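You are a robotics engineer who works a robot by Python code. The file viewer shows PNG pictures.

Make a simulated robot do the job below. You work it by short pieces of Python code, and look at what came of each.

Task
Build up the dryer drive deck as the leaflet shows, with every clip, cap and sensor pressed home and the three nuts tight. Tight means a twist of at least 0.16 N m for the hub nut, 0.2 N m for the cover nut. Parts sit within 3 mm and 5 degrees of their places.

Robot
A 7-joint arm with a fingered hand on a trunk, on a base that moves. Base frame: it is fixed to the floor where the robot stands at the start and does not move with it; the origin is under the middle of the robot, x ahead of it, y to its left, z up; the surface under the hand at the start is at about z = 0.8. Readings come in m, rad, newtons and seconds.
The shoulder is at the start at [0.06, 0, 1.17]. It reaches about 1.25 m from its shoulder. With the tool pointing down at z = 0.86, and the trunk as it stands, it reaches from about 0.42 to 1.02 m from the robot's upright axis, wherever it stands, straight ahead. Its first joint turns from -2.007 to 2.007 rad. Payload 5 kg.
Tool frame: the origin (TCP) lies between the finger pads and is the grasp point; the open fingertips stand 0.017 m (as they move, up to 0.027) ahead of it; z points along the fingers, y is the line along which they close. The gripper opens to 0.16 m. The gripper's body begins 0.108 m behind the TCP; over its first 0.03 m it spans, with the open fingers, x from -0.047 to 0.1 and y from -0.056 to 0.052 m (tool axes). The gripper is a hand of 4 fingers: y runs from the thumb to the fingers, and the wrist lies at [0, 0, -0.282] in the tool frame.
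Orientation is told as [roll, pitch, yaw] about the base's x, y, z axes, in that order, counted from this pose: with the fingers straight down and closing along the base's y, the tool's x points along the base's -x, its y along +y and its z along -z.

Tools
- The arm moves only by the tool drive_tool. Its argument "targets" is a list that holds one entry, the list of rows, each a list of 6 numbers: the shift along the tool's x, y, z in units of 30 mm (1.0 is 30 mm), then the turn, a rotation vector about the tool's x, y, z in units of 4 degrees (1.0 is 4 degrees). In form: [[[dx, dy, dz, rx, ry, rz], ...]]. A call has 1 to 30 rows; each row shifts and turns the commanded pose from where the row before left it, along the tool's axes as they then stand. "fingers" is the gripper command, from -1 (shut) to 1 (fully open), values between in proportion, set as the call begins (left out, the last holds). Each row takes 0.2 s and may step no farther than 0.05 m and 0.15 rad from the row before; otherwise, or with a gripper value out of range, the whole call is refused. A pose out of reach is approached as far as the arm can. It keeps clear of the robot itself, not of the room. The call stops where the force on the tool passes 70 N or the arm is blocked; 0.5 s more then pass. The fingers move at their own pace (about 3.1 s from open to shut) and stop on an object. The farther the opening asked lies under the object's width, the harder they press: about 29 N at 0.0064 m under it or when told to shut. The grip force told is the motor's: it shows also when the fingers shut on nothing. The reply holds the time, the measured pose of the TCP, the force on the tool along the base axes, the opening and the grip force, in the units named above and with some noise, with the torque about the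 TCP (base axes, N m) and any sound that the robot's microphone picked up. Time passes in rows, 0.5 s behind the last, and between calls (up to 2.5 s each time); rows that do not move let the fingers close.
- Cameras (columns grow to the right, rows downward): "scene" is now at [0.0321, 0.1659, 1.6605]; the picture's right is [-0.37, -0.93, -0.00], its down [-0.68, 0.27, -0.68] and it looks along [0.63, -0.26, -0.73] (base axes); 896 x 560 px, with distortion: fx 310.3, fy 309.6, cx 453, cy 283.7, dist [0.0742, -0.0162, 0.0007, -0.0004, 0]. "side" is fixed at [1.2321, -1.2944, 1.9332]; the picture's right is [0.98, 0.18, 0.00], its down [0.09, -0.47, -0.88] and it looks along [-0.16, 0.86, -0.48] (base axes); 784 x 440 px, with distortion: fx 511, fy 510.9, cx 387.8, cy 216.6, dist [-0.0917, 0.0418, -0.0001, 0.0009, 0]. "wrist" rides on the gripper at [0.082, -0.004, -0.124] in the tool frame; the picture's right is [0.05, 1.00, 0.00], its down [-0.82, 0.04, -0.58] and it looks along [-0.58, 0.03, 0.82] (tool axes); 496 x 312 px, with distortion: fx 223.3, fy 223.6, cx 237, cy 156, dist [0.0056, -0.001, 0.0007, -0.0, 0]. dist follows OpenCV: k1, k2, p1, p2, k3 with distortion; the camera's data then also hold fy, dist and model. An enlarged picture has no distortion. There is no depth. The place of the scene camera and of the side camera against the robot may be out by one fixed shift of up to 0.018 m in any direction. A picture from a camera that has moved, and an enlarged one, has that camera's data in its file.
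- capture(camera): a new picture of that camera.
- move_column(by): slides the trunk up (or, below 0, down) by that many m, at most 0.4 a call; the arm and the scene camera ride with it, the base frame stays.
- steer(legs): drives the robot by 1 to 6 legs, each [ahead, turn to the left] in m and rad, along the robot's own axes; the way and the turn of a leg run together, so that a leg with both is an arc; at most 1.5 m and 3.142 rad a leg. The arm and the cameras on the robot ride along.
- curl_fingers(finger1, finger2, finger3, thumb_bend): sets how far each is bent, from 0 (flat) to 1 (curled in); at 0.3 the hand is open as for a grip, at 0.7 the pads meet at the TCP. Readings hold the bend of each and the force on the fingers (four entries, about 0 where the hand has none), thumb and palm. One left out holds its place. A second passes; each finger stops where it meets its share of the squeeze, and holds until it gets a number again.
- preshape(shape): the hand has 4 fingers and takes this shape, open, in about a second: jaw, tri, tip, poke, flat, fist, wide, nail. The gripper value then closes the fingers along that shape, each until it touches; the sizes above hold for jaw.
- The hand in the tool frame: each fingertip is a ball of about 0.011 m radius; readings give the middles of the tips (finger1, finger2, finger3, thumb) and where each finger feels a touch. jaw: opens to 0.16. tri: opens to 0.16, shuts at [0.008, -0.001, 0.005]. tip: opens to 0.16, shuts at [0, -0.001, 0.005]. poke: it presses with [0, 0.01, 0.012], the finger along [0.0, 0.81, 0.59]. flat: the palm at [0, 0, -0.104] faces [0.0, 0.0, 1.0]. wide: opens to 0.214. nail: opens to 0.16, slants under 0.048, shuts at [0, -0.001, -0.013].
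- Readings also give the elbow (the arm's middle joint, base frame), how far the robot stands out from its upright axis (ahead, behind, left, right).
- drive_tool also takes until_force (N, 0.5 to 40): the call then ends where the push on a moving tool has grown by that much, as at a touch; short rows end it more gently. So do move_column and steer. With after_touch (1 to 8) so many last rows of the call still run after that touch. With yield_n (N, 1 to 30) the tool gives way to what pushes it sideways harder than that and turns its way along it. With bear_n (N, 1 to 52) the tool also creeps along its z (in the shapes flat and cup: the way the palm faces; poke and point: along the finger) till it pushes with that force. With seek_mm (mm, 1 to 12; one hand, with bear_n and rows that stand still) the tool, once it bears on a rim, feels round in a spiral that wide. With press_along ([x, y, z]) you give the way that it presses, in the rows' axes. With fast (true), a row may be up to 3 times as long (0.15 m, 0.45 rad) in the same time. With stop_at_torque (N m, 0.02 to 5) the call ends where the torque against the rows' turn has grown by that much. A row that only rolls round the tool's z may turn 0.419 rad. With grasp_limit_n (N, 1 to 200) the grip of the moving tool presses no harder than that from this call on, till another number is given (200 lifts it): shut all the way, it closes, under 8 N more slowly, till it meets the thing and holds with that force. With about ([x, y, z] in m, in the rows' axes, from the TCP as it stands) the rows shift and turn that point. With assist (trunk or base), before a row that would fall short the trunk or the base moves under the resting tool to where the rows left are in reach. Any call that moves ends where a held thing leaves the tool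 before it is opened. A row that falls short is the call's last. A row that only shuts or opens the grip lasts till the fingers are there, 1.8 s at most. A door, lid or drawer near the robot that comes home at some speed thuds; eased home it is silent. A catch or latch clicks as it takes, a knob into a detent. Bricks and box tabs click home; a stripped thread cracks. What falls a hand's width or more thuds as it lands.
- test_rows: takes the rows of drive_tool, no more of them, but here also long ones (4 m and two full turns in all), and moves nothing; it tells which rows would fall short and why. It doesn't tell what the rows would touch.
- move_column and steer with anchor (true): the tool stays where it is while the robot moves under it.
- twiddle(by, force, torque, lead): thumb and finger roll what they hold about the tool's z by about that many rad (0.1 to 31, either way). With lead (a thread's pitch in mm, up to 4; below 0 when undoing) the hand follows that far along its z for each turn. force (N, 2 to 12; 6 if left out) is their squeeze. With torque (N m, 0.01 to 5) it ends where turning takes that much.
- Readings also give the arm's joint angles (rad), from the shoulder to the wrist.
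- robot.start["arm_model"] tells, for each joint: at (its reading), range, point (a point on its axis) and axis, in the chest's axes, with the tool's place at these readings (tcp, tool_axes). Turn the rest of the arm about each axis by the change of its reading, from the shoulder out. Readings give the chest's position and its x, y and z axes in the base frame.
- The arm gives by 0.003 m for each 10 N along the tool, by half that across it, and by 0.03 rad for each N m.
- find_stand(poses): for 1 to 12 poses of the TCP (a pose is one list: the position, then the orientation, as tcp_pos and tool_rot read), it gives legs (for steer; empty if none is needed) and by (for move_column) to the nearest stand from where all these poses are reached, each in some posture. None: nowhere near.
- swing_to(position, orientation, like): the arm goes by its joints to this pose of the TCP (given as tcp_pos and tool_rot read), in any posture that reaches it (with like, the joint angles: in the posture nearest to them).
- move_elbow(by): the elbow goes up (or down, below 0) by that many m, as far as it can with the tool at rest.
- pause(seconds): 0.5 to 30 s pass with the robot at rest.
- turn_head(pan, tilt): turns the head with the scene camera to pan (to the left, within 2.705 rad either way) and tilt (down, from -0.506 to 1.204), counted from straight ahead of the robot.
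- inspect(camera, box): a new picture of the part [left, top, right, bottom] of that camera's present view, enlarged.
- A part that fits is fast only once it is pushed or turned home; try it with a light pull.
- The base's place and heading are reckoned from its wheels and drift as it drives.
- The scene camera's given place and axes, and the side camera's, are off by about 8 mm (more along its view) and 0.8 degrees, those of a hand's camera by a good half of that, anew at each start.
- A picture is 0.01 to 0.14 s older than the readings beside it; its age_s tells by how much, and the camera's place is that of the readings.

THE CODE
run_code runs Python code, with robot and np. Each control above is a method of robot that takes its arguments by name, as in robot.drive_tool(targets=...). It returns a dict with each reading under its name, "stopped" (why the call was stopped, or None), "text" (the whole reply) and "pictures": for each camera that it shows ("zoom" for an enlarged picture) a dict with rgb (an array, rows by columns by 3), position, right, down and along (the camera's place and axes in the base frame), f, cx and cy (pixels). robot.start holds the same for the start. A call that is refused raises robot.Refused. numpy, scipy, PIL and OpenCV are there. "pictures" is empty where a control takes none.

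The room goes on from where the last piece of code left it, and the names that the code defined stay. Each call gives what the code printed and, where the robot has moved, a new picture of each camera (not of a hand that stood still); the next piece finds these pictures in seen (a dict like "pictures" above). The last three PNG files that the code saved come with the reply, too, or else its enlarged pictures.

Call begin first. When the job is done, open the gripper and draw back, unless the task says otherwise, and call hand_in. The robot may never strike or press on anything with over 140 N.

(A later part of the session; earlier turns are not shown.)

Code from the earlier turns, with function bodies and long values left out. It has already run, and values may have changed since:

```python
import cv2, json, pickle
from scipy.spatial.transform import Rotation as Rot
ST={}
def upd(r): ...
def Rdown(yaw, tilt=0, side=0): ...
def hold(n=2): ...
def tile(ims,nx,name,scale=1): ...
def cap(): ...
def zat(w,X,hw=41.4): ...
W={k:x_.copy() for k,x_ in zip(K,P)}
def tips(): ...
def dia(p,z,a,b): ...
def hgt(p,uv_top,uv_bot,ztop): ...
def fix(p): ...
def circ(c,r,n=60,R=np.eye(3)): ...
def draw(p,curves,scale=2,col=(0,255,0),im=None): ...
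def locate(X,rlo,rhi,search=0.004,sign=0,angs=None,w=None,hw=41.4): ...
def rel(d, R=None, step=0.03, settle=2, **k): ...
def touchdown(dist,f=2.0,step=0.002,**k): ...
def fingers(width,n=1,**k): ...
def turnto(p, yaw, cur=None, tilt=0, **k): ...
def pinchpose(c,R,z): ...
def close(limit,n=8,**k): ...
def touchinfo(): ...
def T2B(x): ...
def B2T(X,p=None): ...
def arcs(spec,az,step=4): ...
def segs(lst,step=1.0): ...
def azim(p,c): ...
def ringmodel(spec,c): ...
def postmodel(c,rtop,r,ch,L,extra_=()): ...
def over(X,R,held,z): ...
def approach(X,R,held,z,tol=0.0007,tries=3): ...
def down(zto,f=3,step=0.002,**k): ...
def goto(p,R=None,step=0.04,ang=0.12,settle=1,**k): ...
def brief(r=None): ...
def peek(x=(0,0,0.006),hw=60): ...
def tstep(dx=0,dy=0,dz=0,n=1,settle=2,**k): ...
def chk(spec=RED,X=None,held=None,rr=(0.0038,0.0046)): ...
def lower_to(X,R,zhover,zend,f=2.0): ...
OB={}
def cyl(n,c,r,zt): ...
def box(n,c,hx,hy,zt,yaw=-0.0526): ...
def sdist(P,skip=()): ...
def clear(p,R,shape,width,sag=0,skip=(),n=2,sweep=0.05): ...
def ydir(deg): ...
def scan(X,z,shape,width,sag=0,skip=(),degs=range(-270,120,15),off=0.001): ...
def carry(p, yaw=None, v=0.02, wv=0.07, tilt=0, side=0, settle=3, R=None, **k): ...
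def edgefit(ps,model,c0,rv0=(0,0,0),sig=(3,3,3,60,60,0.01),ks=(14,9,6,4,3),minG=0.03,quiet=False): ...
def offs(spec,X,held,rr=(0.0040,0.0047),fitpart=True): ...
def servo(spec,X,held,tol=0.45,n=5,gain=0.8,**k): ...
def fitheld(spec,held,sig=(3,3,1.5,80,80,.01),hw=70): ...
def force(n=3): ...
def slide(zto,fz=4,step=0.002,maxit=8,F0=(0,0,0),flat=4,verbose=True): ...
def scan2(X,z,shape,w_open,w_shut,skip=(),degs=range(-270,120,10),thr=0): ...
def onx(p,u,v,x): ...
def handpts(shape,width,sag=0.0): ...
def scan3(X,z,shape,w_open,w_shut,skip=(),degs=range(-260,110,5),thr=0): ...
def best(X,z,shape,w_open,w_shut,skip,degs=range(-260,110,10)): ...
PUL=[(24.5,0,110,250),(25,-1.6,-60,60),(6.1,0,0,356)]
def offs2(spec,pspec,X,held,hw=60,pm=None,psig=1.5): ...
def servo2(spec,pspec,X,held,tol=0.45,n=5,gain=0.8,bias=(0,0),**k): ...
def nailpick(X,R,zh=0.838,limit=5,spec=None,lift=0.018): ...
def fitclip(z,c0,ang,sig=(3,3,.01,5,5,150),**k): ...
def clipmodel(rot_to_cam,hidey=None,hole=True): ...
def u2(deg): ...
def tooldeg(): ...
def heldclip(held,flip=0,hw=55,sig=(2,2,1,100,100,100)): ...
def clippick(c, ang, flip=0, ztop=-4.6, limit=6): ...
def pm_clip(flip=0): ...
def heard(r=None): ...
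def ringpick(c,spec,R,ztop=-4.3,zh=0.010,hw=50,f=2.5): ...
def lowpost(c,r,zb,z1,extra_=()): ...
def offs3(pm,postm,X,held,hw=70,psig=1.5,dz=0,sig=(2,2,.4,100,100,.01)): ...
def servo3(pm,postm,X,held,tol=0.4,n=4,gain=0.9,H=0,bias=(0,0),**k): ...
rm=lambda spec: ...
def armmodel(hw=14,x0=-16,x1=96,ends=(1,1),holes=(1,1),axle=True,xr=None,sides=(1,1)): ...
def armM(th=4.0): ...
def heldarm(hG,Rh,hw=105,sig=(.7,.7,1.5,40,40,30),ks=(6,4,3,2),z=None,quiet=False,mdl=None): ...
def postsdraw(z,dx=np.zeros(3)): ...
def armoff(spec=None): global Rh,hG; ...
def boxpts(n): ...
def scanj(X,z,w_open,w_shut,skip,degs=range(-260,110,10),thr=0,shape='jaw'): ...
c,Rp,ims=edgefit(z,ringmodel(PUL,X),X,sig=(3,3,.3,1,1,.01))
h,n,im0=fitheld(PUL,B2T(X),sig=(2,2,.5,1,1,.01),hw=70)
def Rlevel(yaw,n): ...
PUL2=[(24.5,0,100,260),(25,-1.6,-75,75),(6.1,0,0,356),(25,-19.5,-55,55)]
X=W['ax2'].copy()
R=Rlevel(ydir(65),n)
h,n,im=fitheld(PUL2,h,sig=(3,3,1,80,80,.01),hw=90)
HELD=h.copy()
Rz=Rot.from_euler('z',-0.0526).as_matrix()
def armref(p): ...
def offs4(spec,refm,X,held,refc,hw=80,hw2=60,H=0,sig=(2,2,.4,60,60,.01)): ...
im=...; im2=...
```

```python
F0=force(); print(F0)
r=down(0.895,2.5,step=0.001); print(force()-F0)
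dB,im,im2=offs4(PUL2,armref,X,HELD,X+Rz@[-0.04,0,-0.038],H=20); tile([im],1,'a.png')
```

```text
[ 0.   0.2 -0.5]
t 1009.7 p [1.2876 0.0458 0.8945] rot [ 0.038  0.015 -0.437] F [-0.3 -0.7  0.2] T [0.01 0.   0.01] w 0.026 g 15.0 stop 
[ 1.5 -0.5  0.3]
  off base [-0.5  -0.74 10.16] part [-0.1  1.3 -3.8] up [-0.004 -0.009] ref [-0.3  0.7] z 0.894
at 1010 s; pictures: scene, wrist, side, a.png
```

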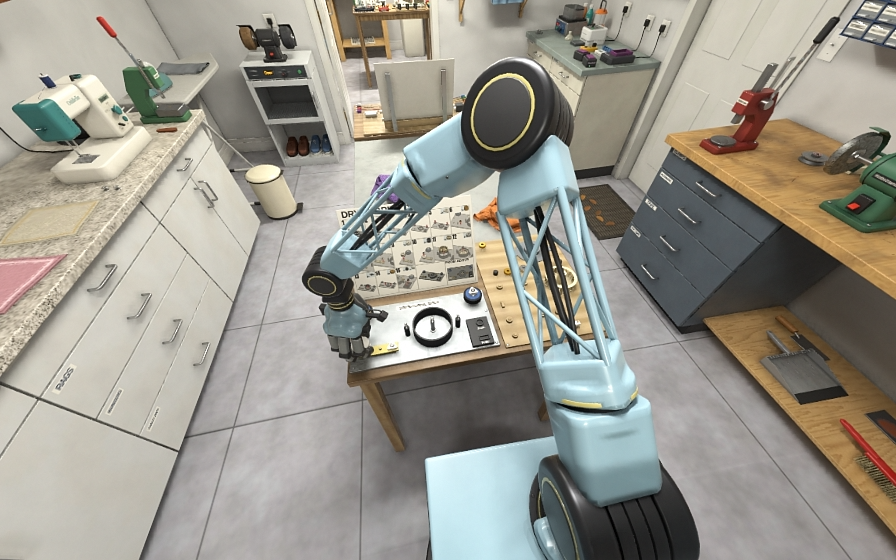

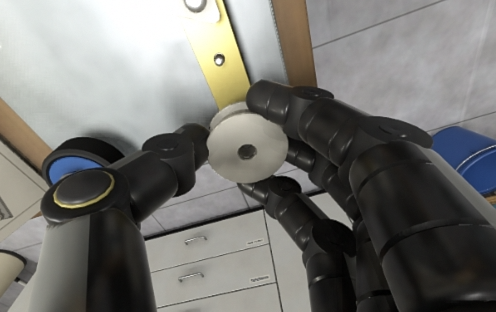

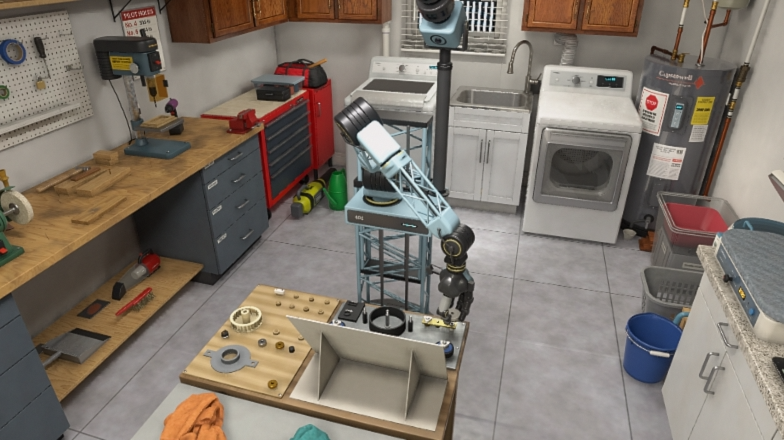

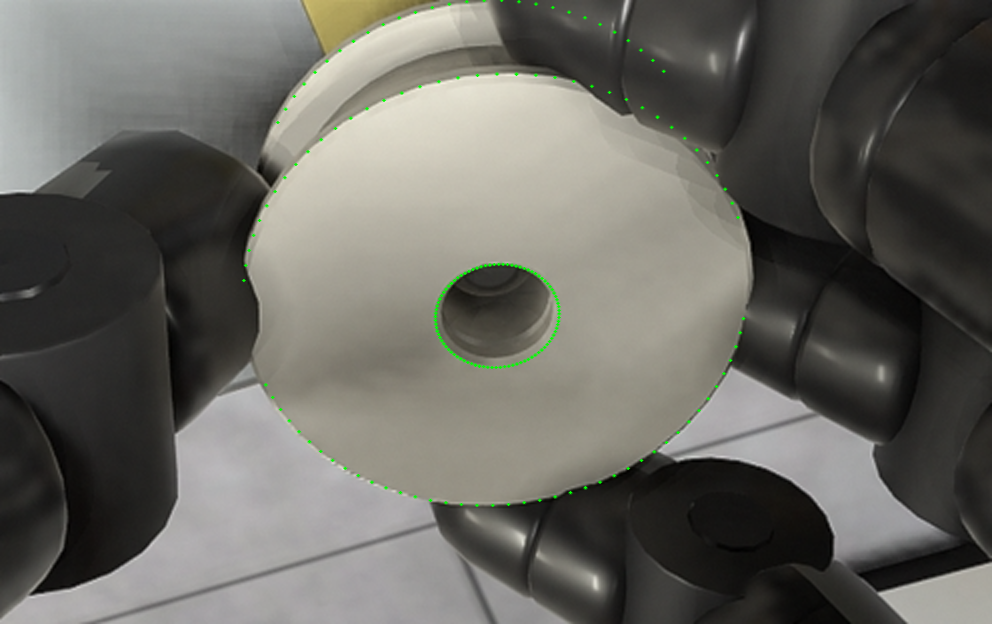

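```python
print(slide(0.866,fz=3,step=0.0015,F0=F0)); touchinfo()
fingers(0.066,8); rel([0,0,0.035],step=0.008,settle=3)
Xp=np.array([X[0],X[1],0.8735]); z=zat(cap(),Xp,70)
c,Rp,ims=edgefit(z,ringmodel([(24.5,0,100,260),(25,-1.6,-75,75),(25,-19.5,-55,55)],Xp),Xp,sig=(.6,.6,2,20,20,.01))
cp,_,ims2=edgefit(z,postmodel(X,3.6,5,1.4,8),X,sig=(1,1,.3,1,1,.01),ks=(6,4,3)); tile([ims[0],ims2[0]],1,'a.png')
```

```text
z 0.894 F [ 2.   0.6 -0.1]
   z 0.8703 F [-0.4 -0.7  1.5]
t 1019.3 p [1.2873 0.0452 0.8702] rot [ 0.038  0.013 -0.437] F [ 0.8 -0.5  2. ] T [ 0.   -0.01 -0.02] w 0.0257 g 15.2 stop 
True
['touch: [[0.0242, 0.0075, 0.0073], [-0.0011, 0.0262, 0.0009], [-0.0227, 0.007, 0.0084], [0.0017, -0.0243, -0.001]]']
fit c [1.2879 0.0492 0.874 ] d [0.19 2.54 0.53] rot deg [ 0.94 -0.41 -0.  ] inl 0.43
fit c [1.2874 0.0476 0.8882] d [-0.27  0.89 -0.02] rot deg [ 0.  0. -0.] inl 0.47
at 1025 s; pictures: scene, wrist, side, a.png
```

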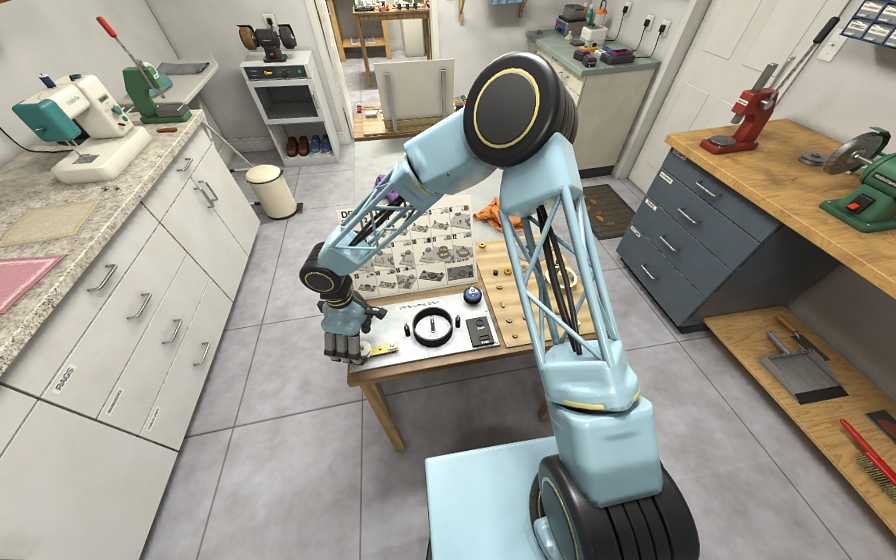

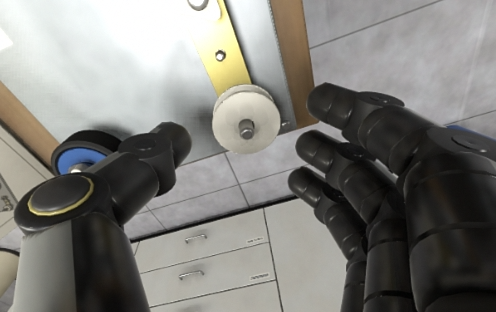

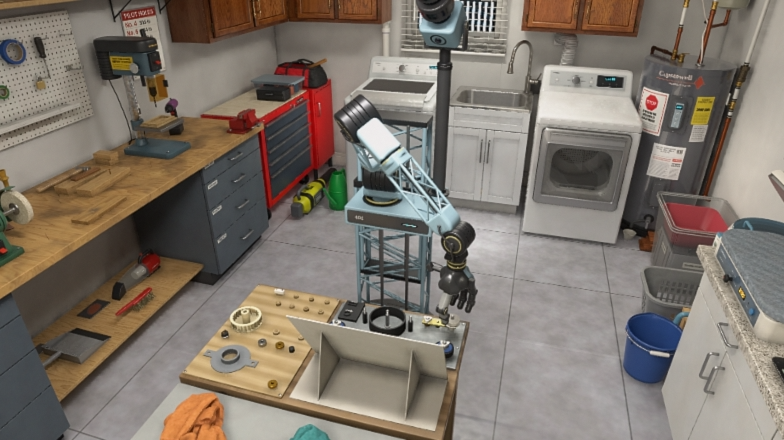

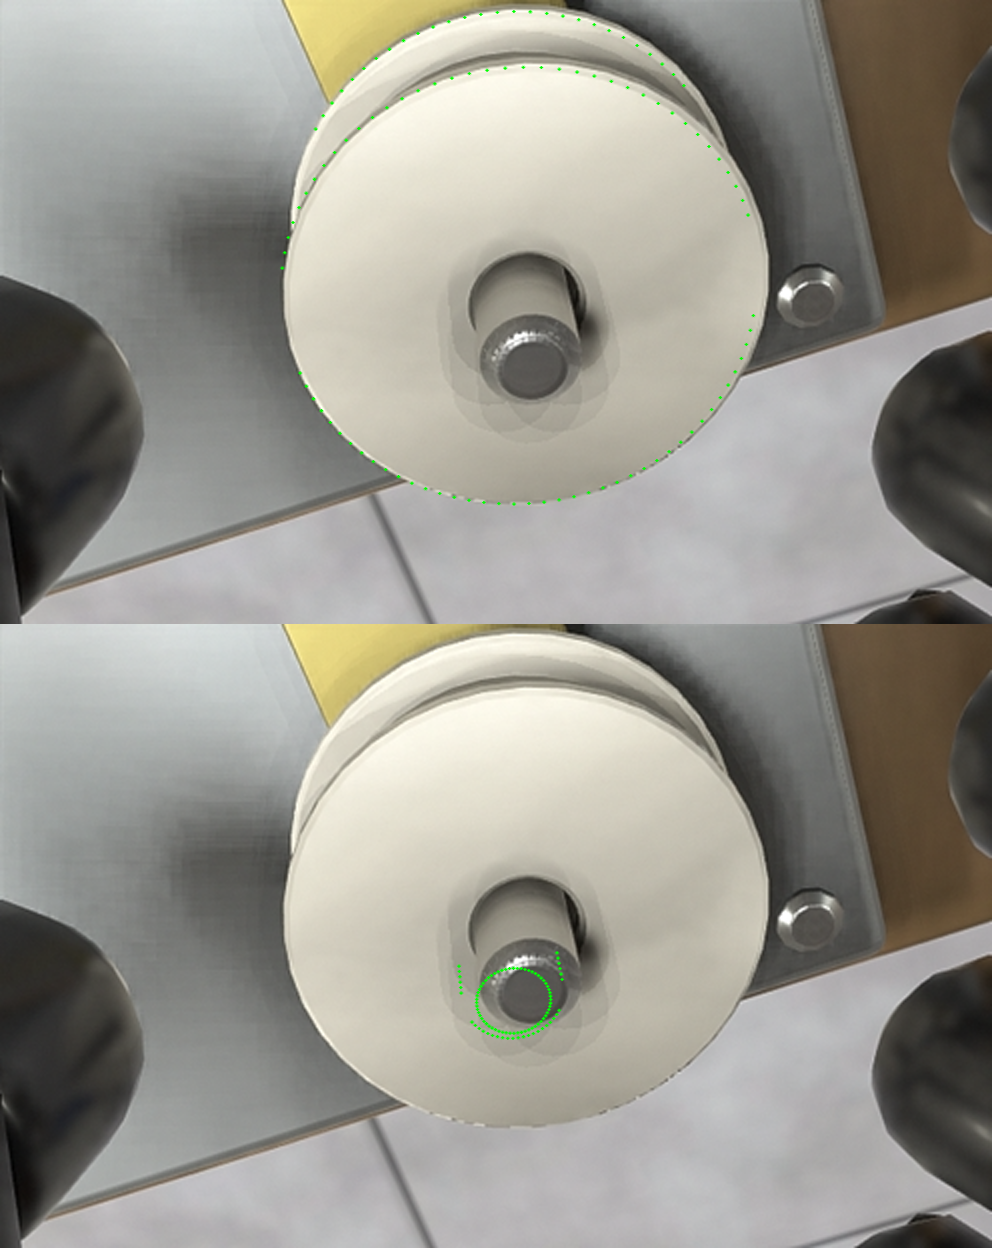

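```python
X1=X+[0.0003,0.003,0]
cp,_,ims2=edgefit(z,postmodel(X1,3.6,5,1.4,8),X1,sig=(1.5,1.5,.3,1,1,.01),ks=(8,6,4,3))
Xp=np.array([cp[0],cp[1],0.8735]); c,Rp,ims=edgefit(z,ringmodel([(24.5,0,100,260),(25,-1.6,-75,75),(25,-19.5,-55,55)],Xp),Xp,sig=(1,1,1,20,20,.01))
print('axle vs pad',(cp-W['pad'])[:2]*1e3)
tile([ims[0],ims2[0]],1,'a.png')
cyl('pul',W['pad'],0.026,0.874)
print('cap');scan3(W['cap'],0.8405,'nail',0.020,0.008,skip=('cap',),thr=-3)
print('cap tip');scan3(W['cap'],0.847,'tip',0.028,0.016,skip=('cap',),thr=-3)
print('ax2');scan3(W['ax2'],0.886,'nail',0.020,0.008,skip=('ax2',),thr=0)
```

```text
fit c [1.2869 0.0496 0.8882] d [-1.05 -0.06 -0.01] rot deg [ 0. -0. -0.] inl 0.7
fit c [1.2875 0.0502 0.875 ] d [0.58 0.57 1.51] rot deg [ 0.28 -0.21 -0.  ] inl 0.78
axle vs pad [-0.975   2.6728]
cap
[(-260, 10.4, 'blkB', 3), (-255, 15.1, 'pedR1', 0), (-250, 15.3, 'nut1', 0), (-245, 11.4, 'blkB', 2, 'sag:pedR2'), (-240, 7.7, 'blkB', 2, 'sag:pedR2'), (-235, 6.7, 'pedR2', 3, 'sag:pedR2'), (-230, 5.3, 'leaf', 1, 'sag:pedR2'), (-225, 1.3, 'leaf', 1, 'sag:pedR2'), (-220, -2.0, 'leaf', 1), (-185, -1.3, 'leaf', 1), (-180, 0.7, 'nutH', 2), (-115, 0.7, 'coverE', 2), (-110, 7.3, 'coverE', 2), (-105, 4.1, 'nut2', 3), (-100, 3.9, 'nut2', 3), (-95, 7.9, 'nut2', 3), (-90, 10.0, 'pedR1', 1), (-85, 10.6, 'pedR1', 1), (-80, 4.9, 'leaf', 3), (-75, -1.4, 'leaf', 3), (40, 0.7, 'rolR', 3), (70, 6.7, 'rolR', 2), (75, 11.9, 'pedR1', 0), (80, 11.4, 'pedR1', 0), (85, 10.5, 'blkA', 2), (90, 6.5, 'blkA', 2), (95, 6.6, 'blkA', 2), (100, 10.4, 'blkB', 3), (105, 15.1, 'pedR1', 0)]
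cap tip
[(-260, 12.9, 'pedR1', 0), (-255, 14.4, 'pedR1', 0), (-250, 13.2, 'nut1', 0), (-245, 11.3, 'nut1', 0), (-240, 9.2, 'nut1', 0, 'sag:pedR2'), (-235, 6.8, 'nut1', 0, 'sag:pedR2'), (-230, 4.4, 'nut1', 0, 'sag:pedR2'), (-225, 2.0, 'nut1', 0), (-220, -0.3, 'nut1', 0), (-215, -2.4, 'nut1', 0), (-125, -1.3, 'leaf', 4, 'sag:leaf'), (-120, 2.5, 'coverE', 2), (-115, 5.4, 'coverE', 2), (-110, 10.5, 'pedR1', 1), (-105, 9.5, 'nut2', 3), (-100, 8.9, 'pedR1', 1), (-95, 8.8, 'pedR1', 1), (-90, 9.1, 'pedR1', 1), (-85, 9.9, 'pedR1', 1), (-80, 4.4, 'leaf', 3), (-75, -2.3, 'leaf', 3), (40, 0.7, 'rolR', 3), (70, 6.7, 'rolR', 2), (75, 11.4, 'pedR1', 0), (80, 10.8, 'pedR1', 0), (85, 10.7, 'pedR1', 0), (90, 11.0, 'pedR1', 0), (95, 11.7, 'pedR1', 0), (100, 12.9, 'pedR1', 0), (105, 14.4, 'pedR1', 0)]
ax2
[(-260, 12.8, 'pul', 1), (-255, 12.8, 'pul', 1), (-250, 12.8, 'pul', 1), (-245, 12.8, 'pul', 1), (-240, 12.8, 'pul', 1), (-235, 12.8, 'pul', 1), (-230, 12.8, 'pul', 1), (-225, 12.8, 'pul', 1), (-220, 12.8, 'pul', 1), (-215, 12.8, 'pul', 1), (-210, 12.8, 'pul', 1), (-205, 12.8, 'pul', 1), (-200, 12.8, 'pul', 1), (-195, 12.8, 'pul', 1), (-190, 12.8, 'pul', 1), (-185, 5.5, 'studL', 3), (-170, 4.8, 'studL', 3), (-165, 12.8, 'pul', 1), (-160, 9.5, 'studL', 2), (-155, 0.1, 'studL', 2), (-145, 1.2, 'studL', 2), (-140, 10.9, 'studL', 2), (-135, 12.8, 'pul', 1), (-130, 12.6, 'rolL', 3), (-125, 6.3, 'rolL', 3), (-120, 2.6, 'rolL', 3), (-95, 6.7, 'rolL', 3), (-90, 3.1, 'clL', 2), (-65, 4.1, 'rolL', 2), (-60, 9.3, 'rolL', 2), (-55, 12.8, 'pul', 1), (-50, 12.8, 'pul', 1), (-45, 12.8, 'pul', 1), (-40, 12.8, 'pul', 1), (-35, 12.8, 'pul', 1), (-30, 12.8, 'pul', 1), (-25, 12.8, 'pul', 1), (-20, 12.8, 'pul', 1), (-15, 12.8, 'pul', 1), (-10, 12.8, 'pul', 1), (-5, 12.8, 'pul', 1), (0, 12.8, 'pul', 1), (5, 12.8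, 'pul', 1), (10, 12.8, 'pul', 1), (15, 12.8, 'pul', 1), (20, 12.8, 'pul', 1), (25, 12.8, 'pul', 1), (30, 12.8, 'pul', 1), (35, 12.8, 'pul', 1), (40, 12.8, 'pul', 1), (45, 12.8, 'pul', 1), (50, 12.8, 'pul', 1), (55, 12.8, 'pul', 1), (60, 12.8, 'pul', 1), (65, 12.8, 'pul', 1), (70, 12.8, 'pul', 1), (75, 12.8, 'pul', 1), (80, 12.8, 'pul', 1), (85, 12.8, 'pul', 1), (90, 12.8, 'pul', 1), (95, 12.8, 'pul', 1), (100, 12.8, 'pul', 1), (105, 12.8, 'pul', 1)]
at 1025 s; pictures: a.png
```

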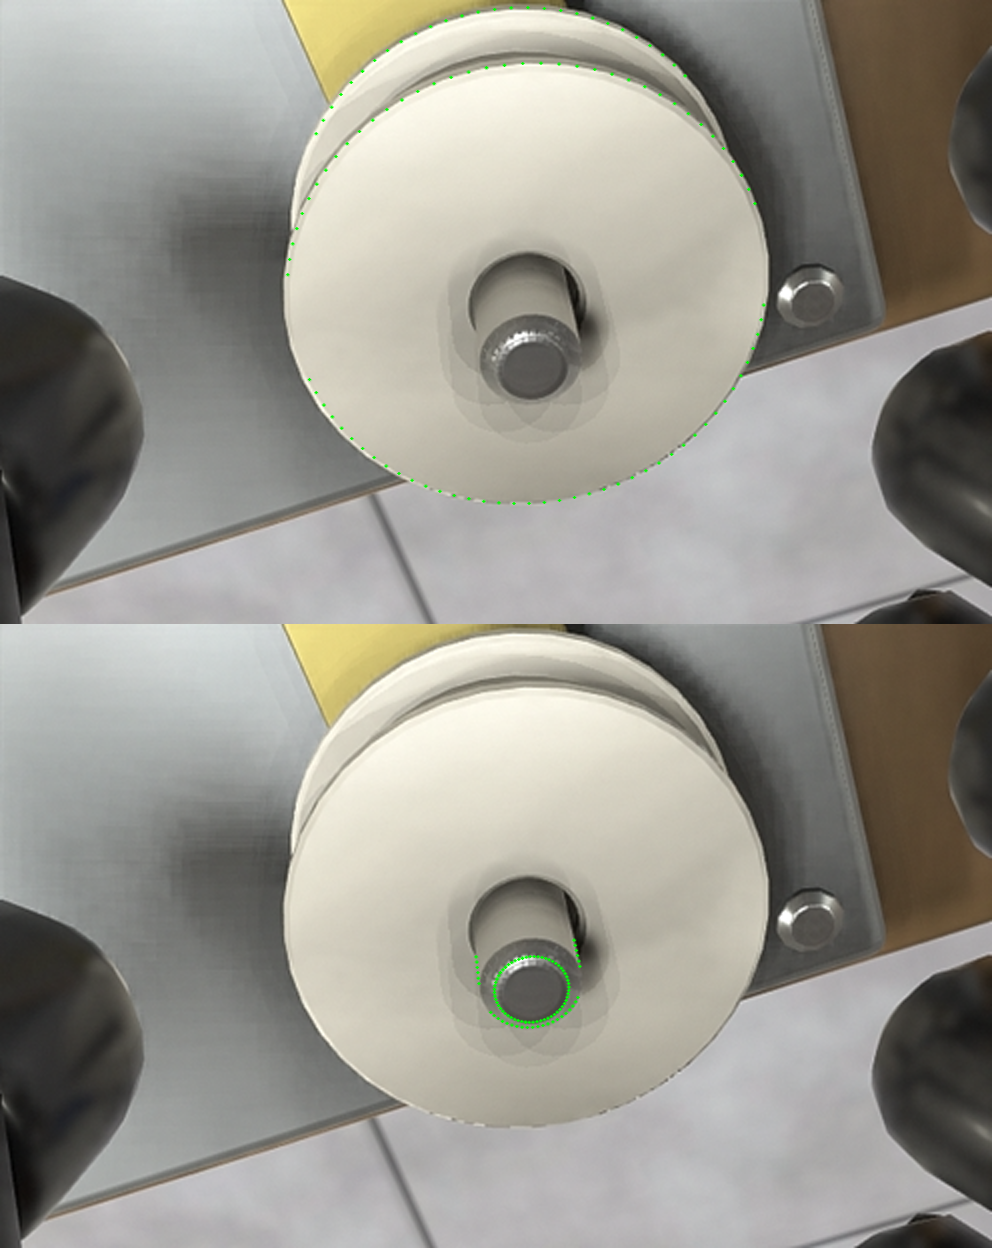

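```python
W['ax2n']=cp.copy()
goto([1.27,0.05,0.97],Rdown(ydir(65))); upd(robot.preshape(shape='nail')); fingers(0.020,10,grasp_limit_n=4); tips()
R=Rdown(ydir(80)); X=W['cap'].copy()
turnto([0.82,-0.03,0.97],ydir(80)); p=pinchpose(X,R,0.875); print(clear(p,R,'nail',0.02,0,(),3,0.09))
goto(p+[0,0,0.05],R,step=0.03); goto(p,R,step=0.02,settle=3)
w=cap(); z=zat(w,X,35)
CAPM=[(7.5,0,0,356),(9,-1.5,110,250),(9,-1.5,-70,70),(9,-15.7,-70,70)]
c,Rp,ims=edgefit(z,ringmodel(CAPM,X),X,sig=(3,3,.3,1,1,.01)); tile([ims[0],cv2.resize(np.clip(z['rgb']*2.0,0,255).astype(np.uint8),None,fx=2,fy=2)],1,'a.png')
```

```text
nail w 0.0203 bend [0.03, 0.7, 0.03, 0.55] tips [[0.0301, 0.1218, -0.0125], [-0.0007, 0.0206, -0.0119], [-0.0303, 0.1218, -0.0122], [0.0001, -0.0222, -0.0144]] ff [0.0, 0.0, 0.1, 0.1, 0.0, 0.1]
[(31.9, 'rolR', 2), (32.9, 'cap', 0), (41.3, 'clR', 2)]
fit c [ 0.8132 -0.1664  0.8448] d [ 0.51 -0.1  -0.03] rot deg [-0.  0.  0.] inl 0.43
at 1038 s; pictures: scene, wrist, side, a.png
```

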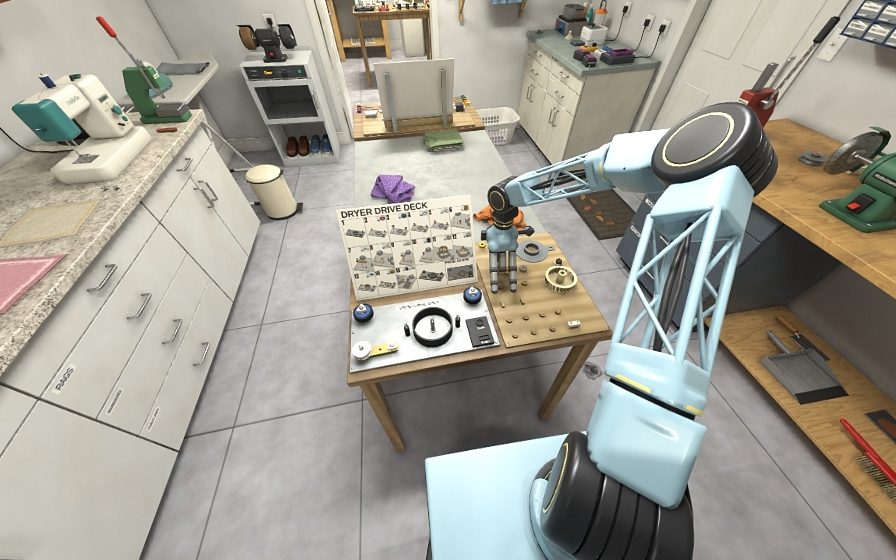

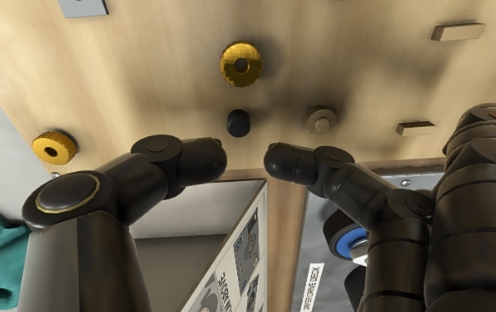

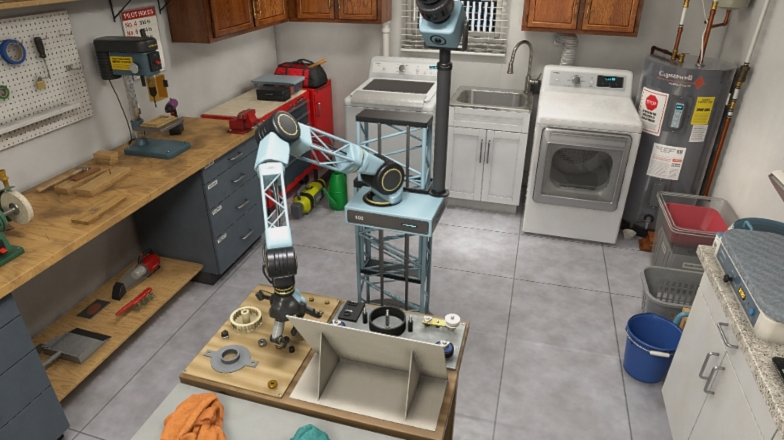

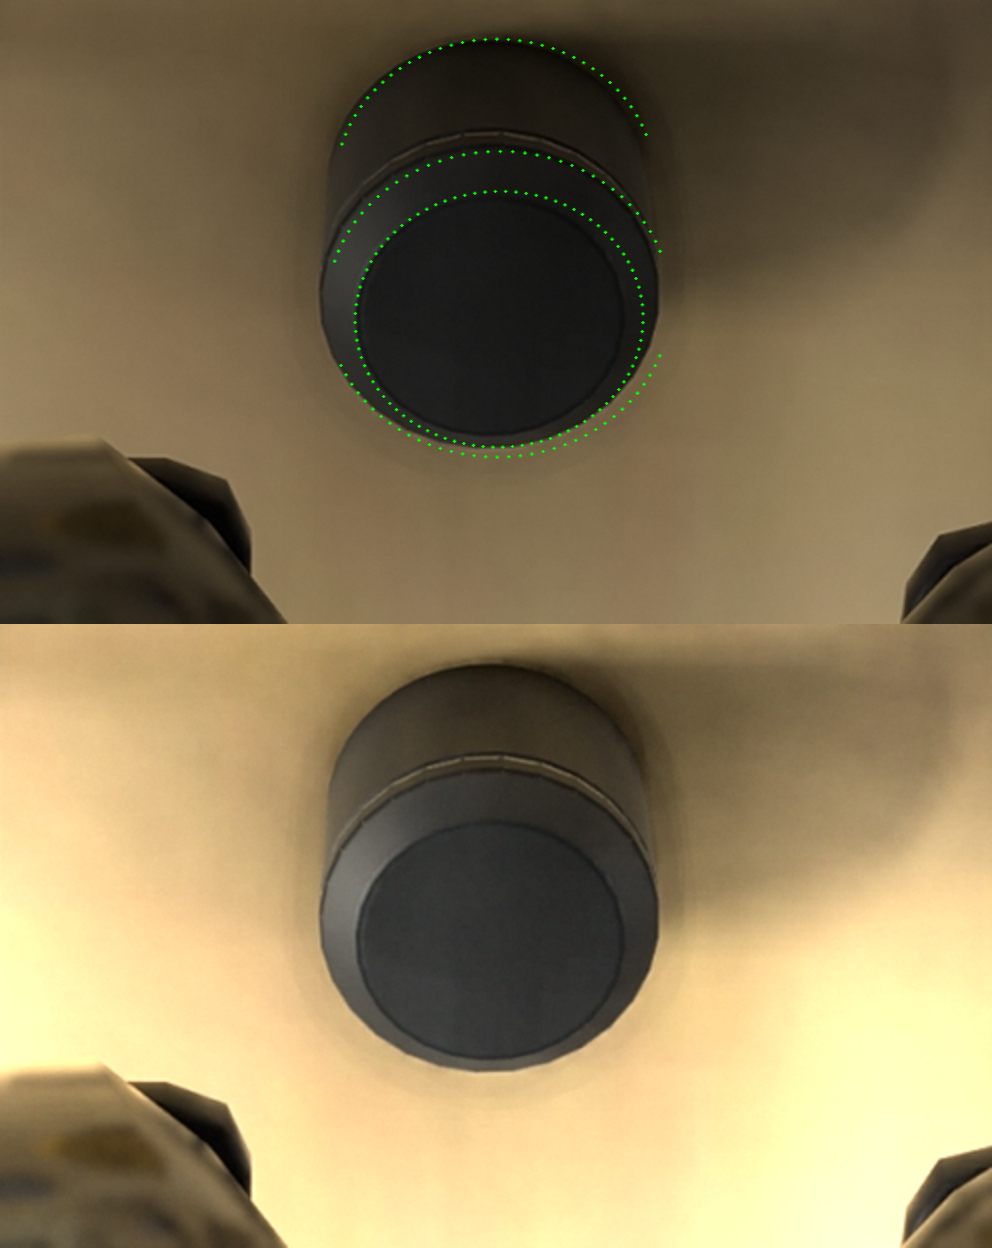

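```python
CAPM=[(7.0,0,0,356),(9,-2,100,260),(9,-2,-70,70),(9,-15.5,-70,70)]
X0=X.copy(); X0[2]=0.8445
c,Rp,ims=edgefit(z,ringmodel(CAPM,X0),X0,sig=(3,3,.3,1,1,.01))
h,im=ringpick(c,CAPM,R,ztop=-5.2); brief(); touchinfo(); tile([ims[0],im],1,'a.png')
```

```text
fit c [ 0.8131 -0.1669  0.8444] d [ 0.44 -0.56 -0.07] rot deg [ 0.   -0.01  0.  ] inl 0.95
t 1042.4 p [ 0.8149 -0.1683  0.8395] rot [-0.001  0.002 -0.177] F [ 0.6  0.3 -0.5] T [-0.03  0.02  0.  ] w 0.0203 g 0.1 stop 
[]
err [ 1.6 -2.4]
fit c [ 0.813  -0.1681  0.845 ] d [-0.33 -1.52  0.58] rot deg [ 0.01 -0.02  0.  ] inl 0.91
held [ 1.87 -0.45 -5.2 ] normal [ 0.0025 -0.0016 -1.    ]
   z by reading -4.6
fit c [ 0.8134 -0.1671  0.8452] d [0.1  0.04 0.23] rot deg [ 0.01 -0.02  0.  ] inl 0.93
held [ 0.86 -0.4  -5.43] normal [ 0.0028 -0.0011 -1.    ]
   z by reading -4.5
fit c [ 0.813  -0.1668  0.8449] d [ 0.31 -1.07  0.35] rot deg [ 0.01 -0.01  0.  ] inl 0.91
held [-0.05 -1.4  -5.66] normal [ 0.0028 -0.0012 -1.    ]
   z by reading -5.1
t 1044.8 p [ 0.8132 -0.1658  0.8393] rot [-0.001  0.002 -0.177] F [ 0.   0.3 -0.7] T [-0.04  0.    0.  ] w 0.0203 g 0.2 stop 
[]
at 1045 s; pictures: scene, wrist, side, a.png
```

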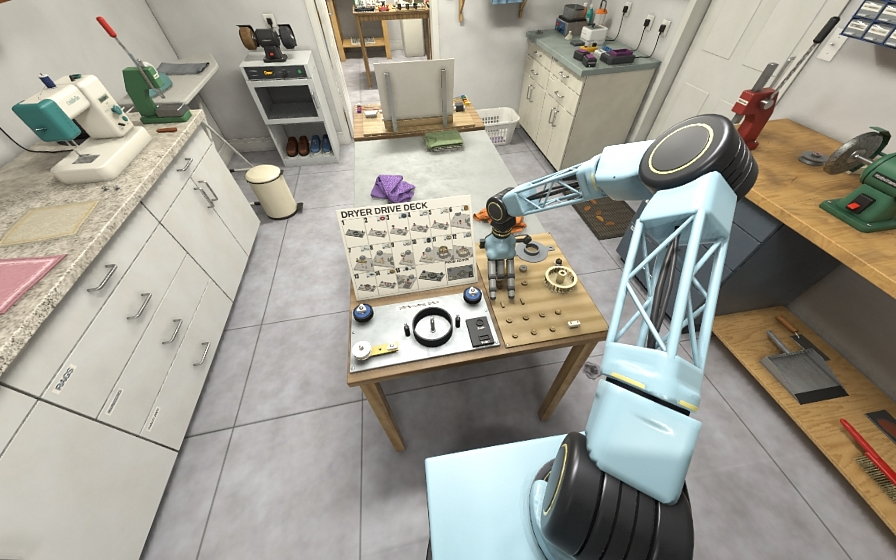

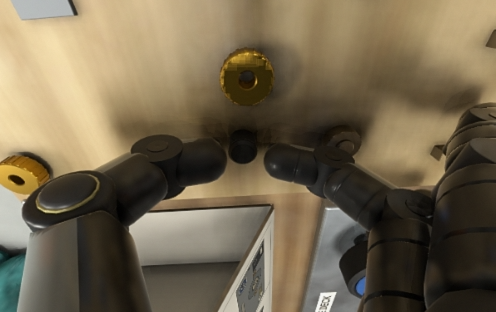

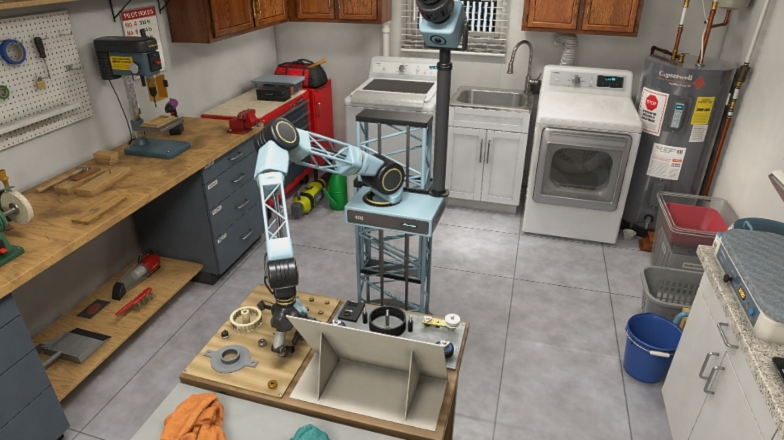

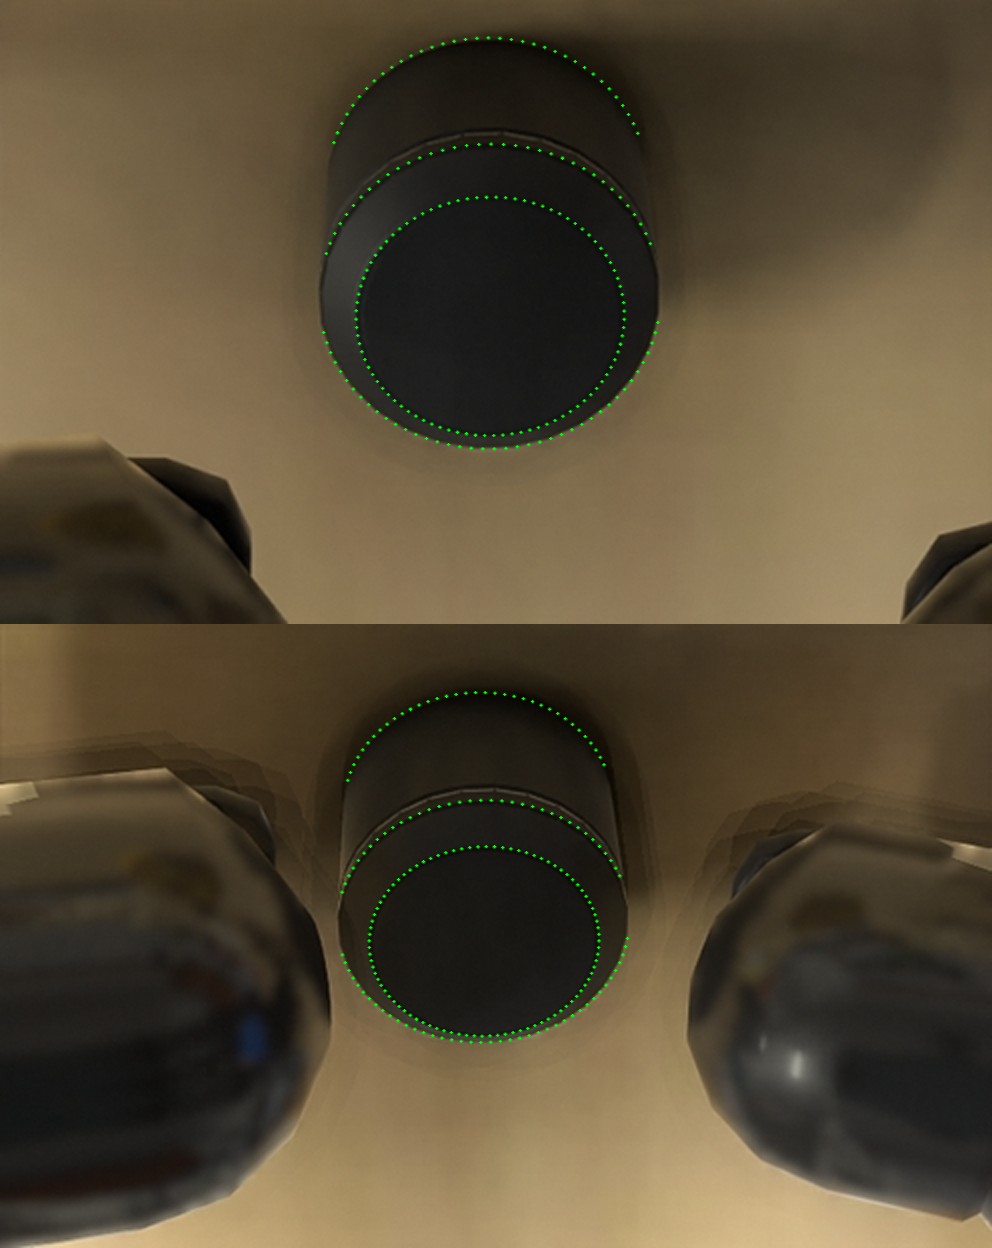

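```python
CAPH=[(7.0,0,-50,50),(7.0,0,130,230),(9,-2,150,210),(9,-2,-55,55),(9,-15.5,-70,70)]
close(3,9); brief(); tips(); touchinfo()
h0,n0,im0=fitheld(CAPH,h,sig=(2,2,1,60,60,.01),hw=50)
carry(ST['p']+[0,0,0.004],v=0.002); h1,n1,im1=fitheld(CAPH,h0,sig=(2,2,1,60,60,.01),hw=50); upd(robot.pause(seconds=2)); h1,n1,im2=fitheld(CAPH,h1,sig=(2,2,1,60,60,.01),hw=50); tips(); touchinfo()
tile([im0,im2],1,'a.png')
```

```text
t 1047.4 p [ 0.8132 -0.1658  0.8393] rot [-0.001  0.002 -0.177] F [ 0.2  0.3 -0.4] T [0.01 0.03 0.02] w 0.0089 g 3.3 stop 
nail w 0.0089 bend [0.13, 0.73, 0.14, 0.58] tips [[0.0295, 0.111, -0.0047], [0.0002, 0.015, -0.0107], [-0.0299, 0.1116, -0.0047], [-0.0004, -0.0194, -0.0138]] ff [0.0, 2.8, 0.1, 0.1, 2.5, 0.0]
['touch: [-, [0.0019, 0.0068, -0.0017], -, [-0.0001, -0.0104, -0.0018]]']
fit c [ 0.8133 -0.1665  0.8447] d [ 0.23  0.33 -0.18] rot deg [-0.49 -1.34 -0.  ] inl 0.96
held [-0.22 -1.03 -5.48] normal [ 0.0271  0.0033 -0.9996]
fit c [ 0.8131 -0.1683  0.8491] d [-0.07  0.02  0.1 ] rot deg [-0.29 -1.18  0.  ] inl 1.0
held [-0.15 -1.03 -5.58] normal [ 0.0234  0.     -0.9997]
fit c [ 0.813  -0.1683  0.8492] d [-0.01  0.    0.02] rot deg [-0.31 -1.19 -0.  ] inl 1.0
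held [-0.14 -1.03 -5.6 ] normal [ 0.0236  0.0004 -0.9997]
nail w 0.0089 bend [0.13, 0.73, 0.14, 0.58] tips [[0.0295, 0.111, -0.0047], [0.0002, 0.015, -0.0107], [-0.0299, 0.1116, -0.0047], [-0.0004, -0.0194, -0.0138]] ff [0.0, 2.7, 0.0, 0.1, 2.5, 0.1]
['touch: [-, [0.0024, 0.0067, -0.0017], -, [-0.0001, -0.0097, -0.0024]]']
at 1051 s; pictures: scene, wrist, side, a.png
```

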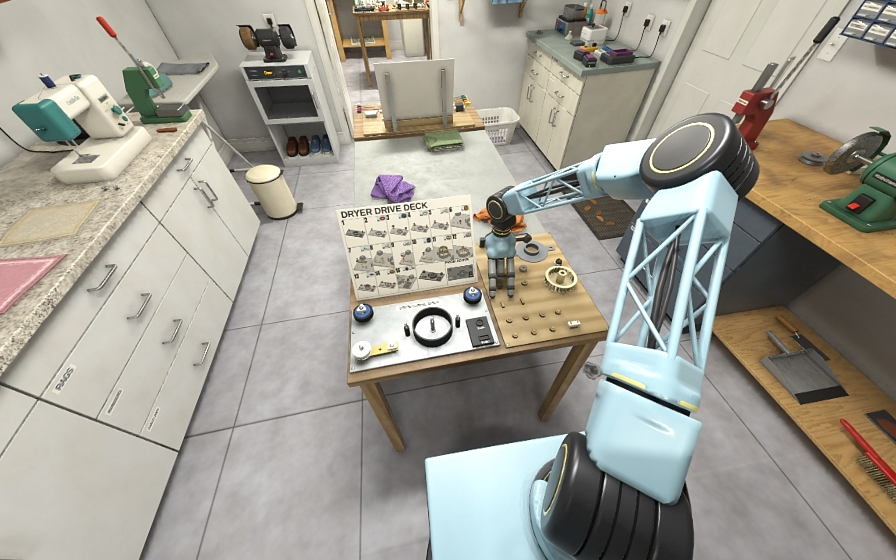

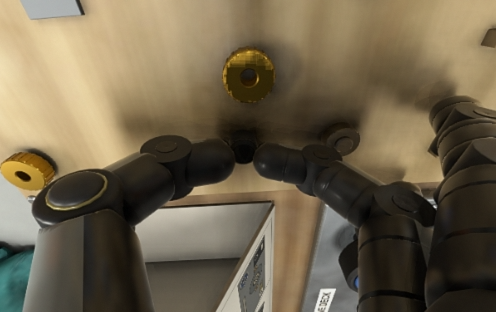

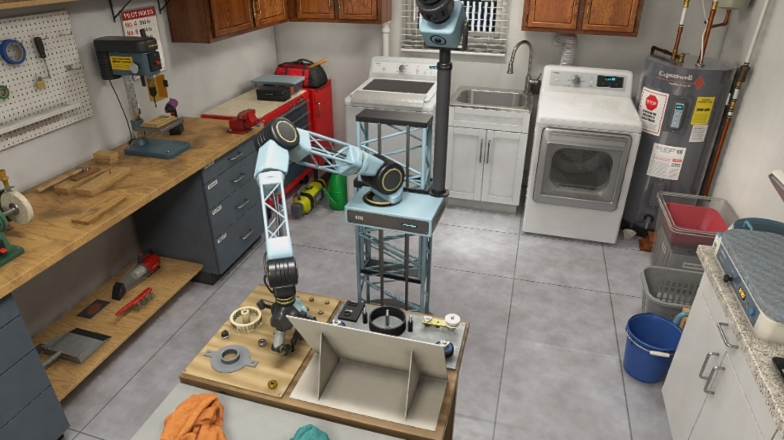

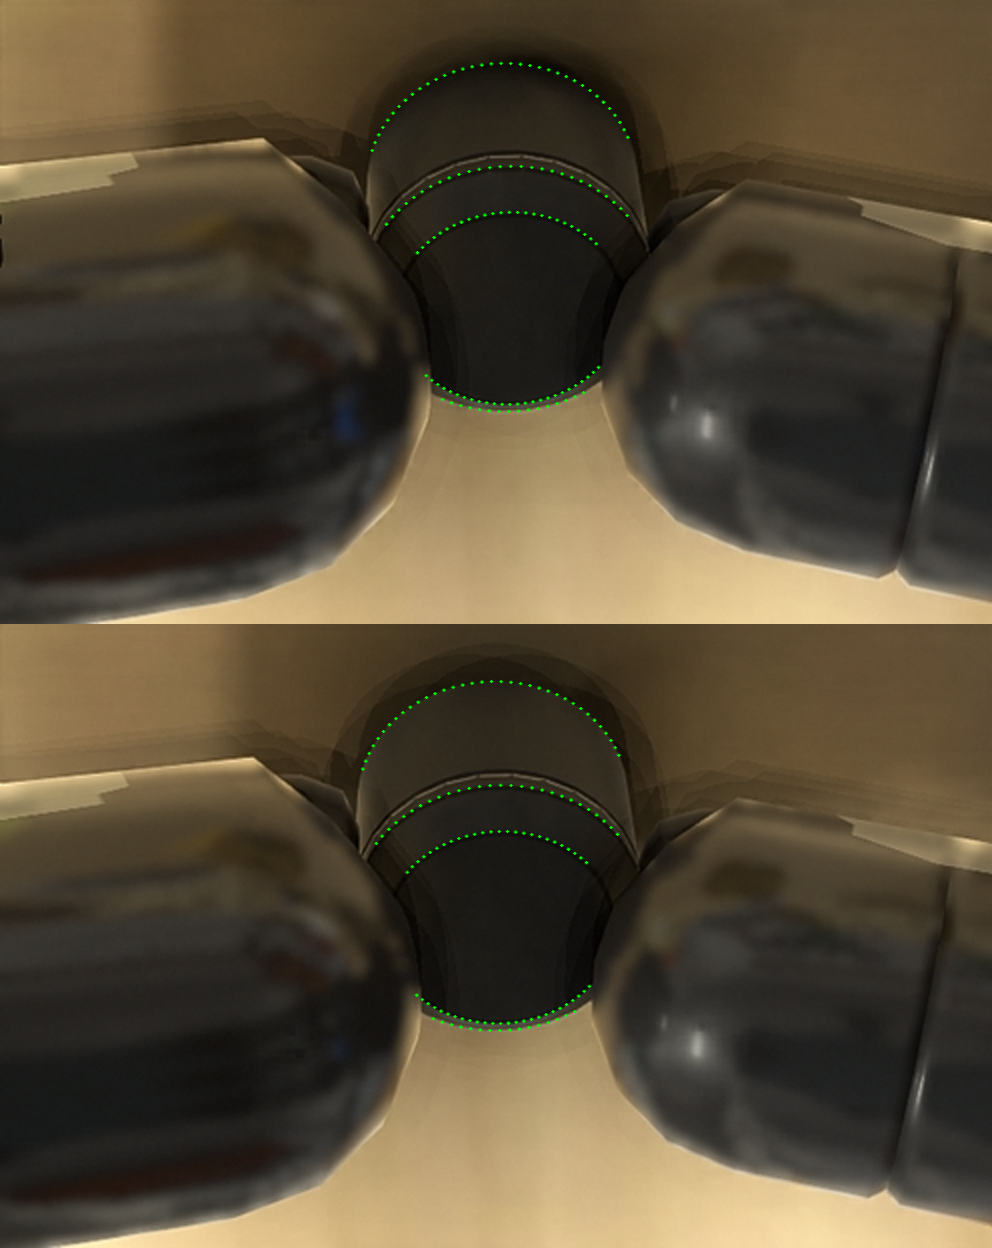

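```python
HELD=h1.copy(); del OB['cap']
carry(ST['p']+[0,0,0.025],v=0.005); close(4,3); h,n,im=fitheld(CAPH,HELD,sig=(2,2,1,60,60,.01),hw=50)
carry([0.83,-0.02,0.95],v=0.018); X=W['ax2n'].copy(); R=Rdown(ydir(87))
carry(over(X,R,h,0.95),ydir(87),v=0.025); h,n,im=fitheld(CAPH,h,sig=(2,2,1,60,60,.01),hw=50); HELD=h.copy()
carry(over(X,R,HELD,0.915),v=0.008)
z=peek(HELD+[0,0,0.018],70); X0=X.copy()
cp,_,ims2=edgefit(z,lowpost(X0,5,-14,-3,extra_=[(3.6,0,-70,70)]),X0,sig=(1.5,1.5,.1,1,1,.01),ks=(8,6,4,3))
h,n,im=fitheld(CAPH,h,sig=(2,2,1,60,60,.01),hw=50); HELD=h.copy(); tile([ims2[0],im],1,'a.png')
```

```text
fit c [ 0.8118 -0.1676  0.8738] d [ 0.04 -0.57 -0.09] rot deg [ 2.58 -1.64 -0.  ] inl 0.97
held [-0.28 -1.58 -5.51] normal [ 0.0227 -0.0506 -0.9985]
fit c [1.2886 0.0511 0.9539] d [ 0.96 -0.17 -0.05] rot deg [1.62 1.42 0.  ] inl 0.91
held [-1.24 -1.7  -5.46] normal [-0.0201 -0.0294 -0.9994]
fit c [1.2873 0.049  0.8882] d [ 0.36 -0.6   0.  ] rot deg [-0.  0.  0.] inl 0.7
fit c [1.2871 0.0508 0.9212] d [-0.02 -0.02  0.04] rot deg [ 1.72  1.54 -0.  ] inl 0.92
held [-1.23 -1.72 -5.5 ] normal [-0.0219 -0.0306 -0.9993]
at 1067 s; pictures: scene, wrist, side, a.png
```

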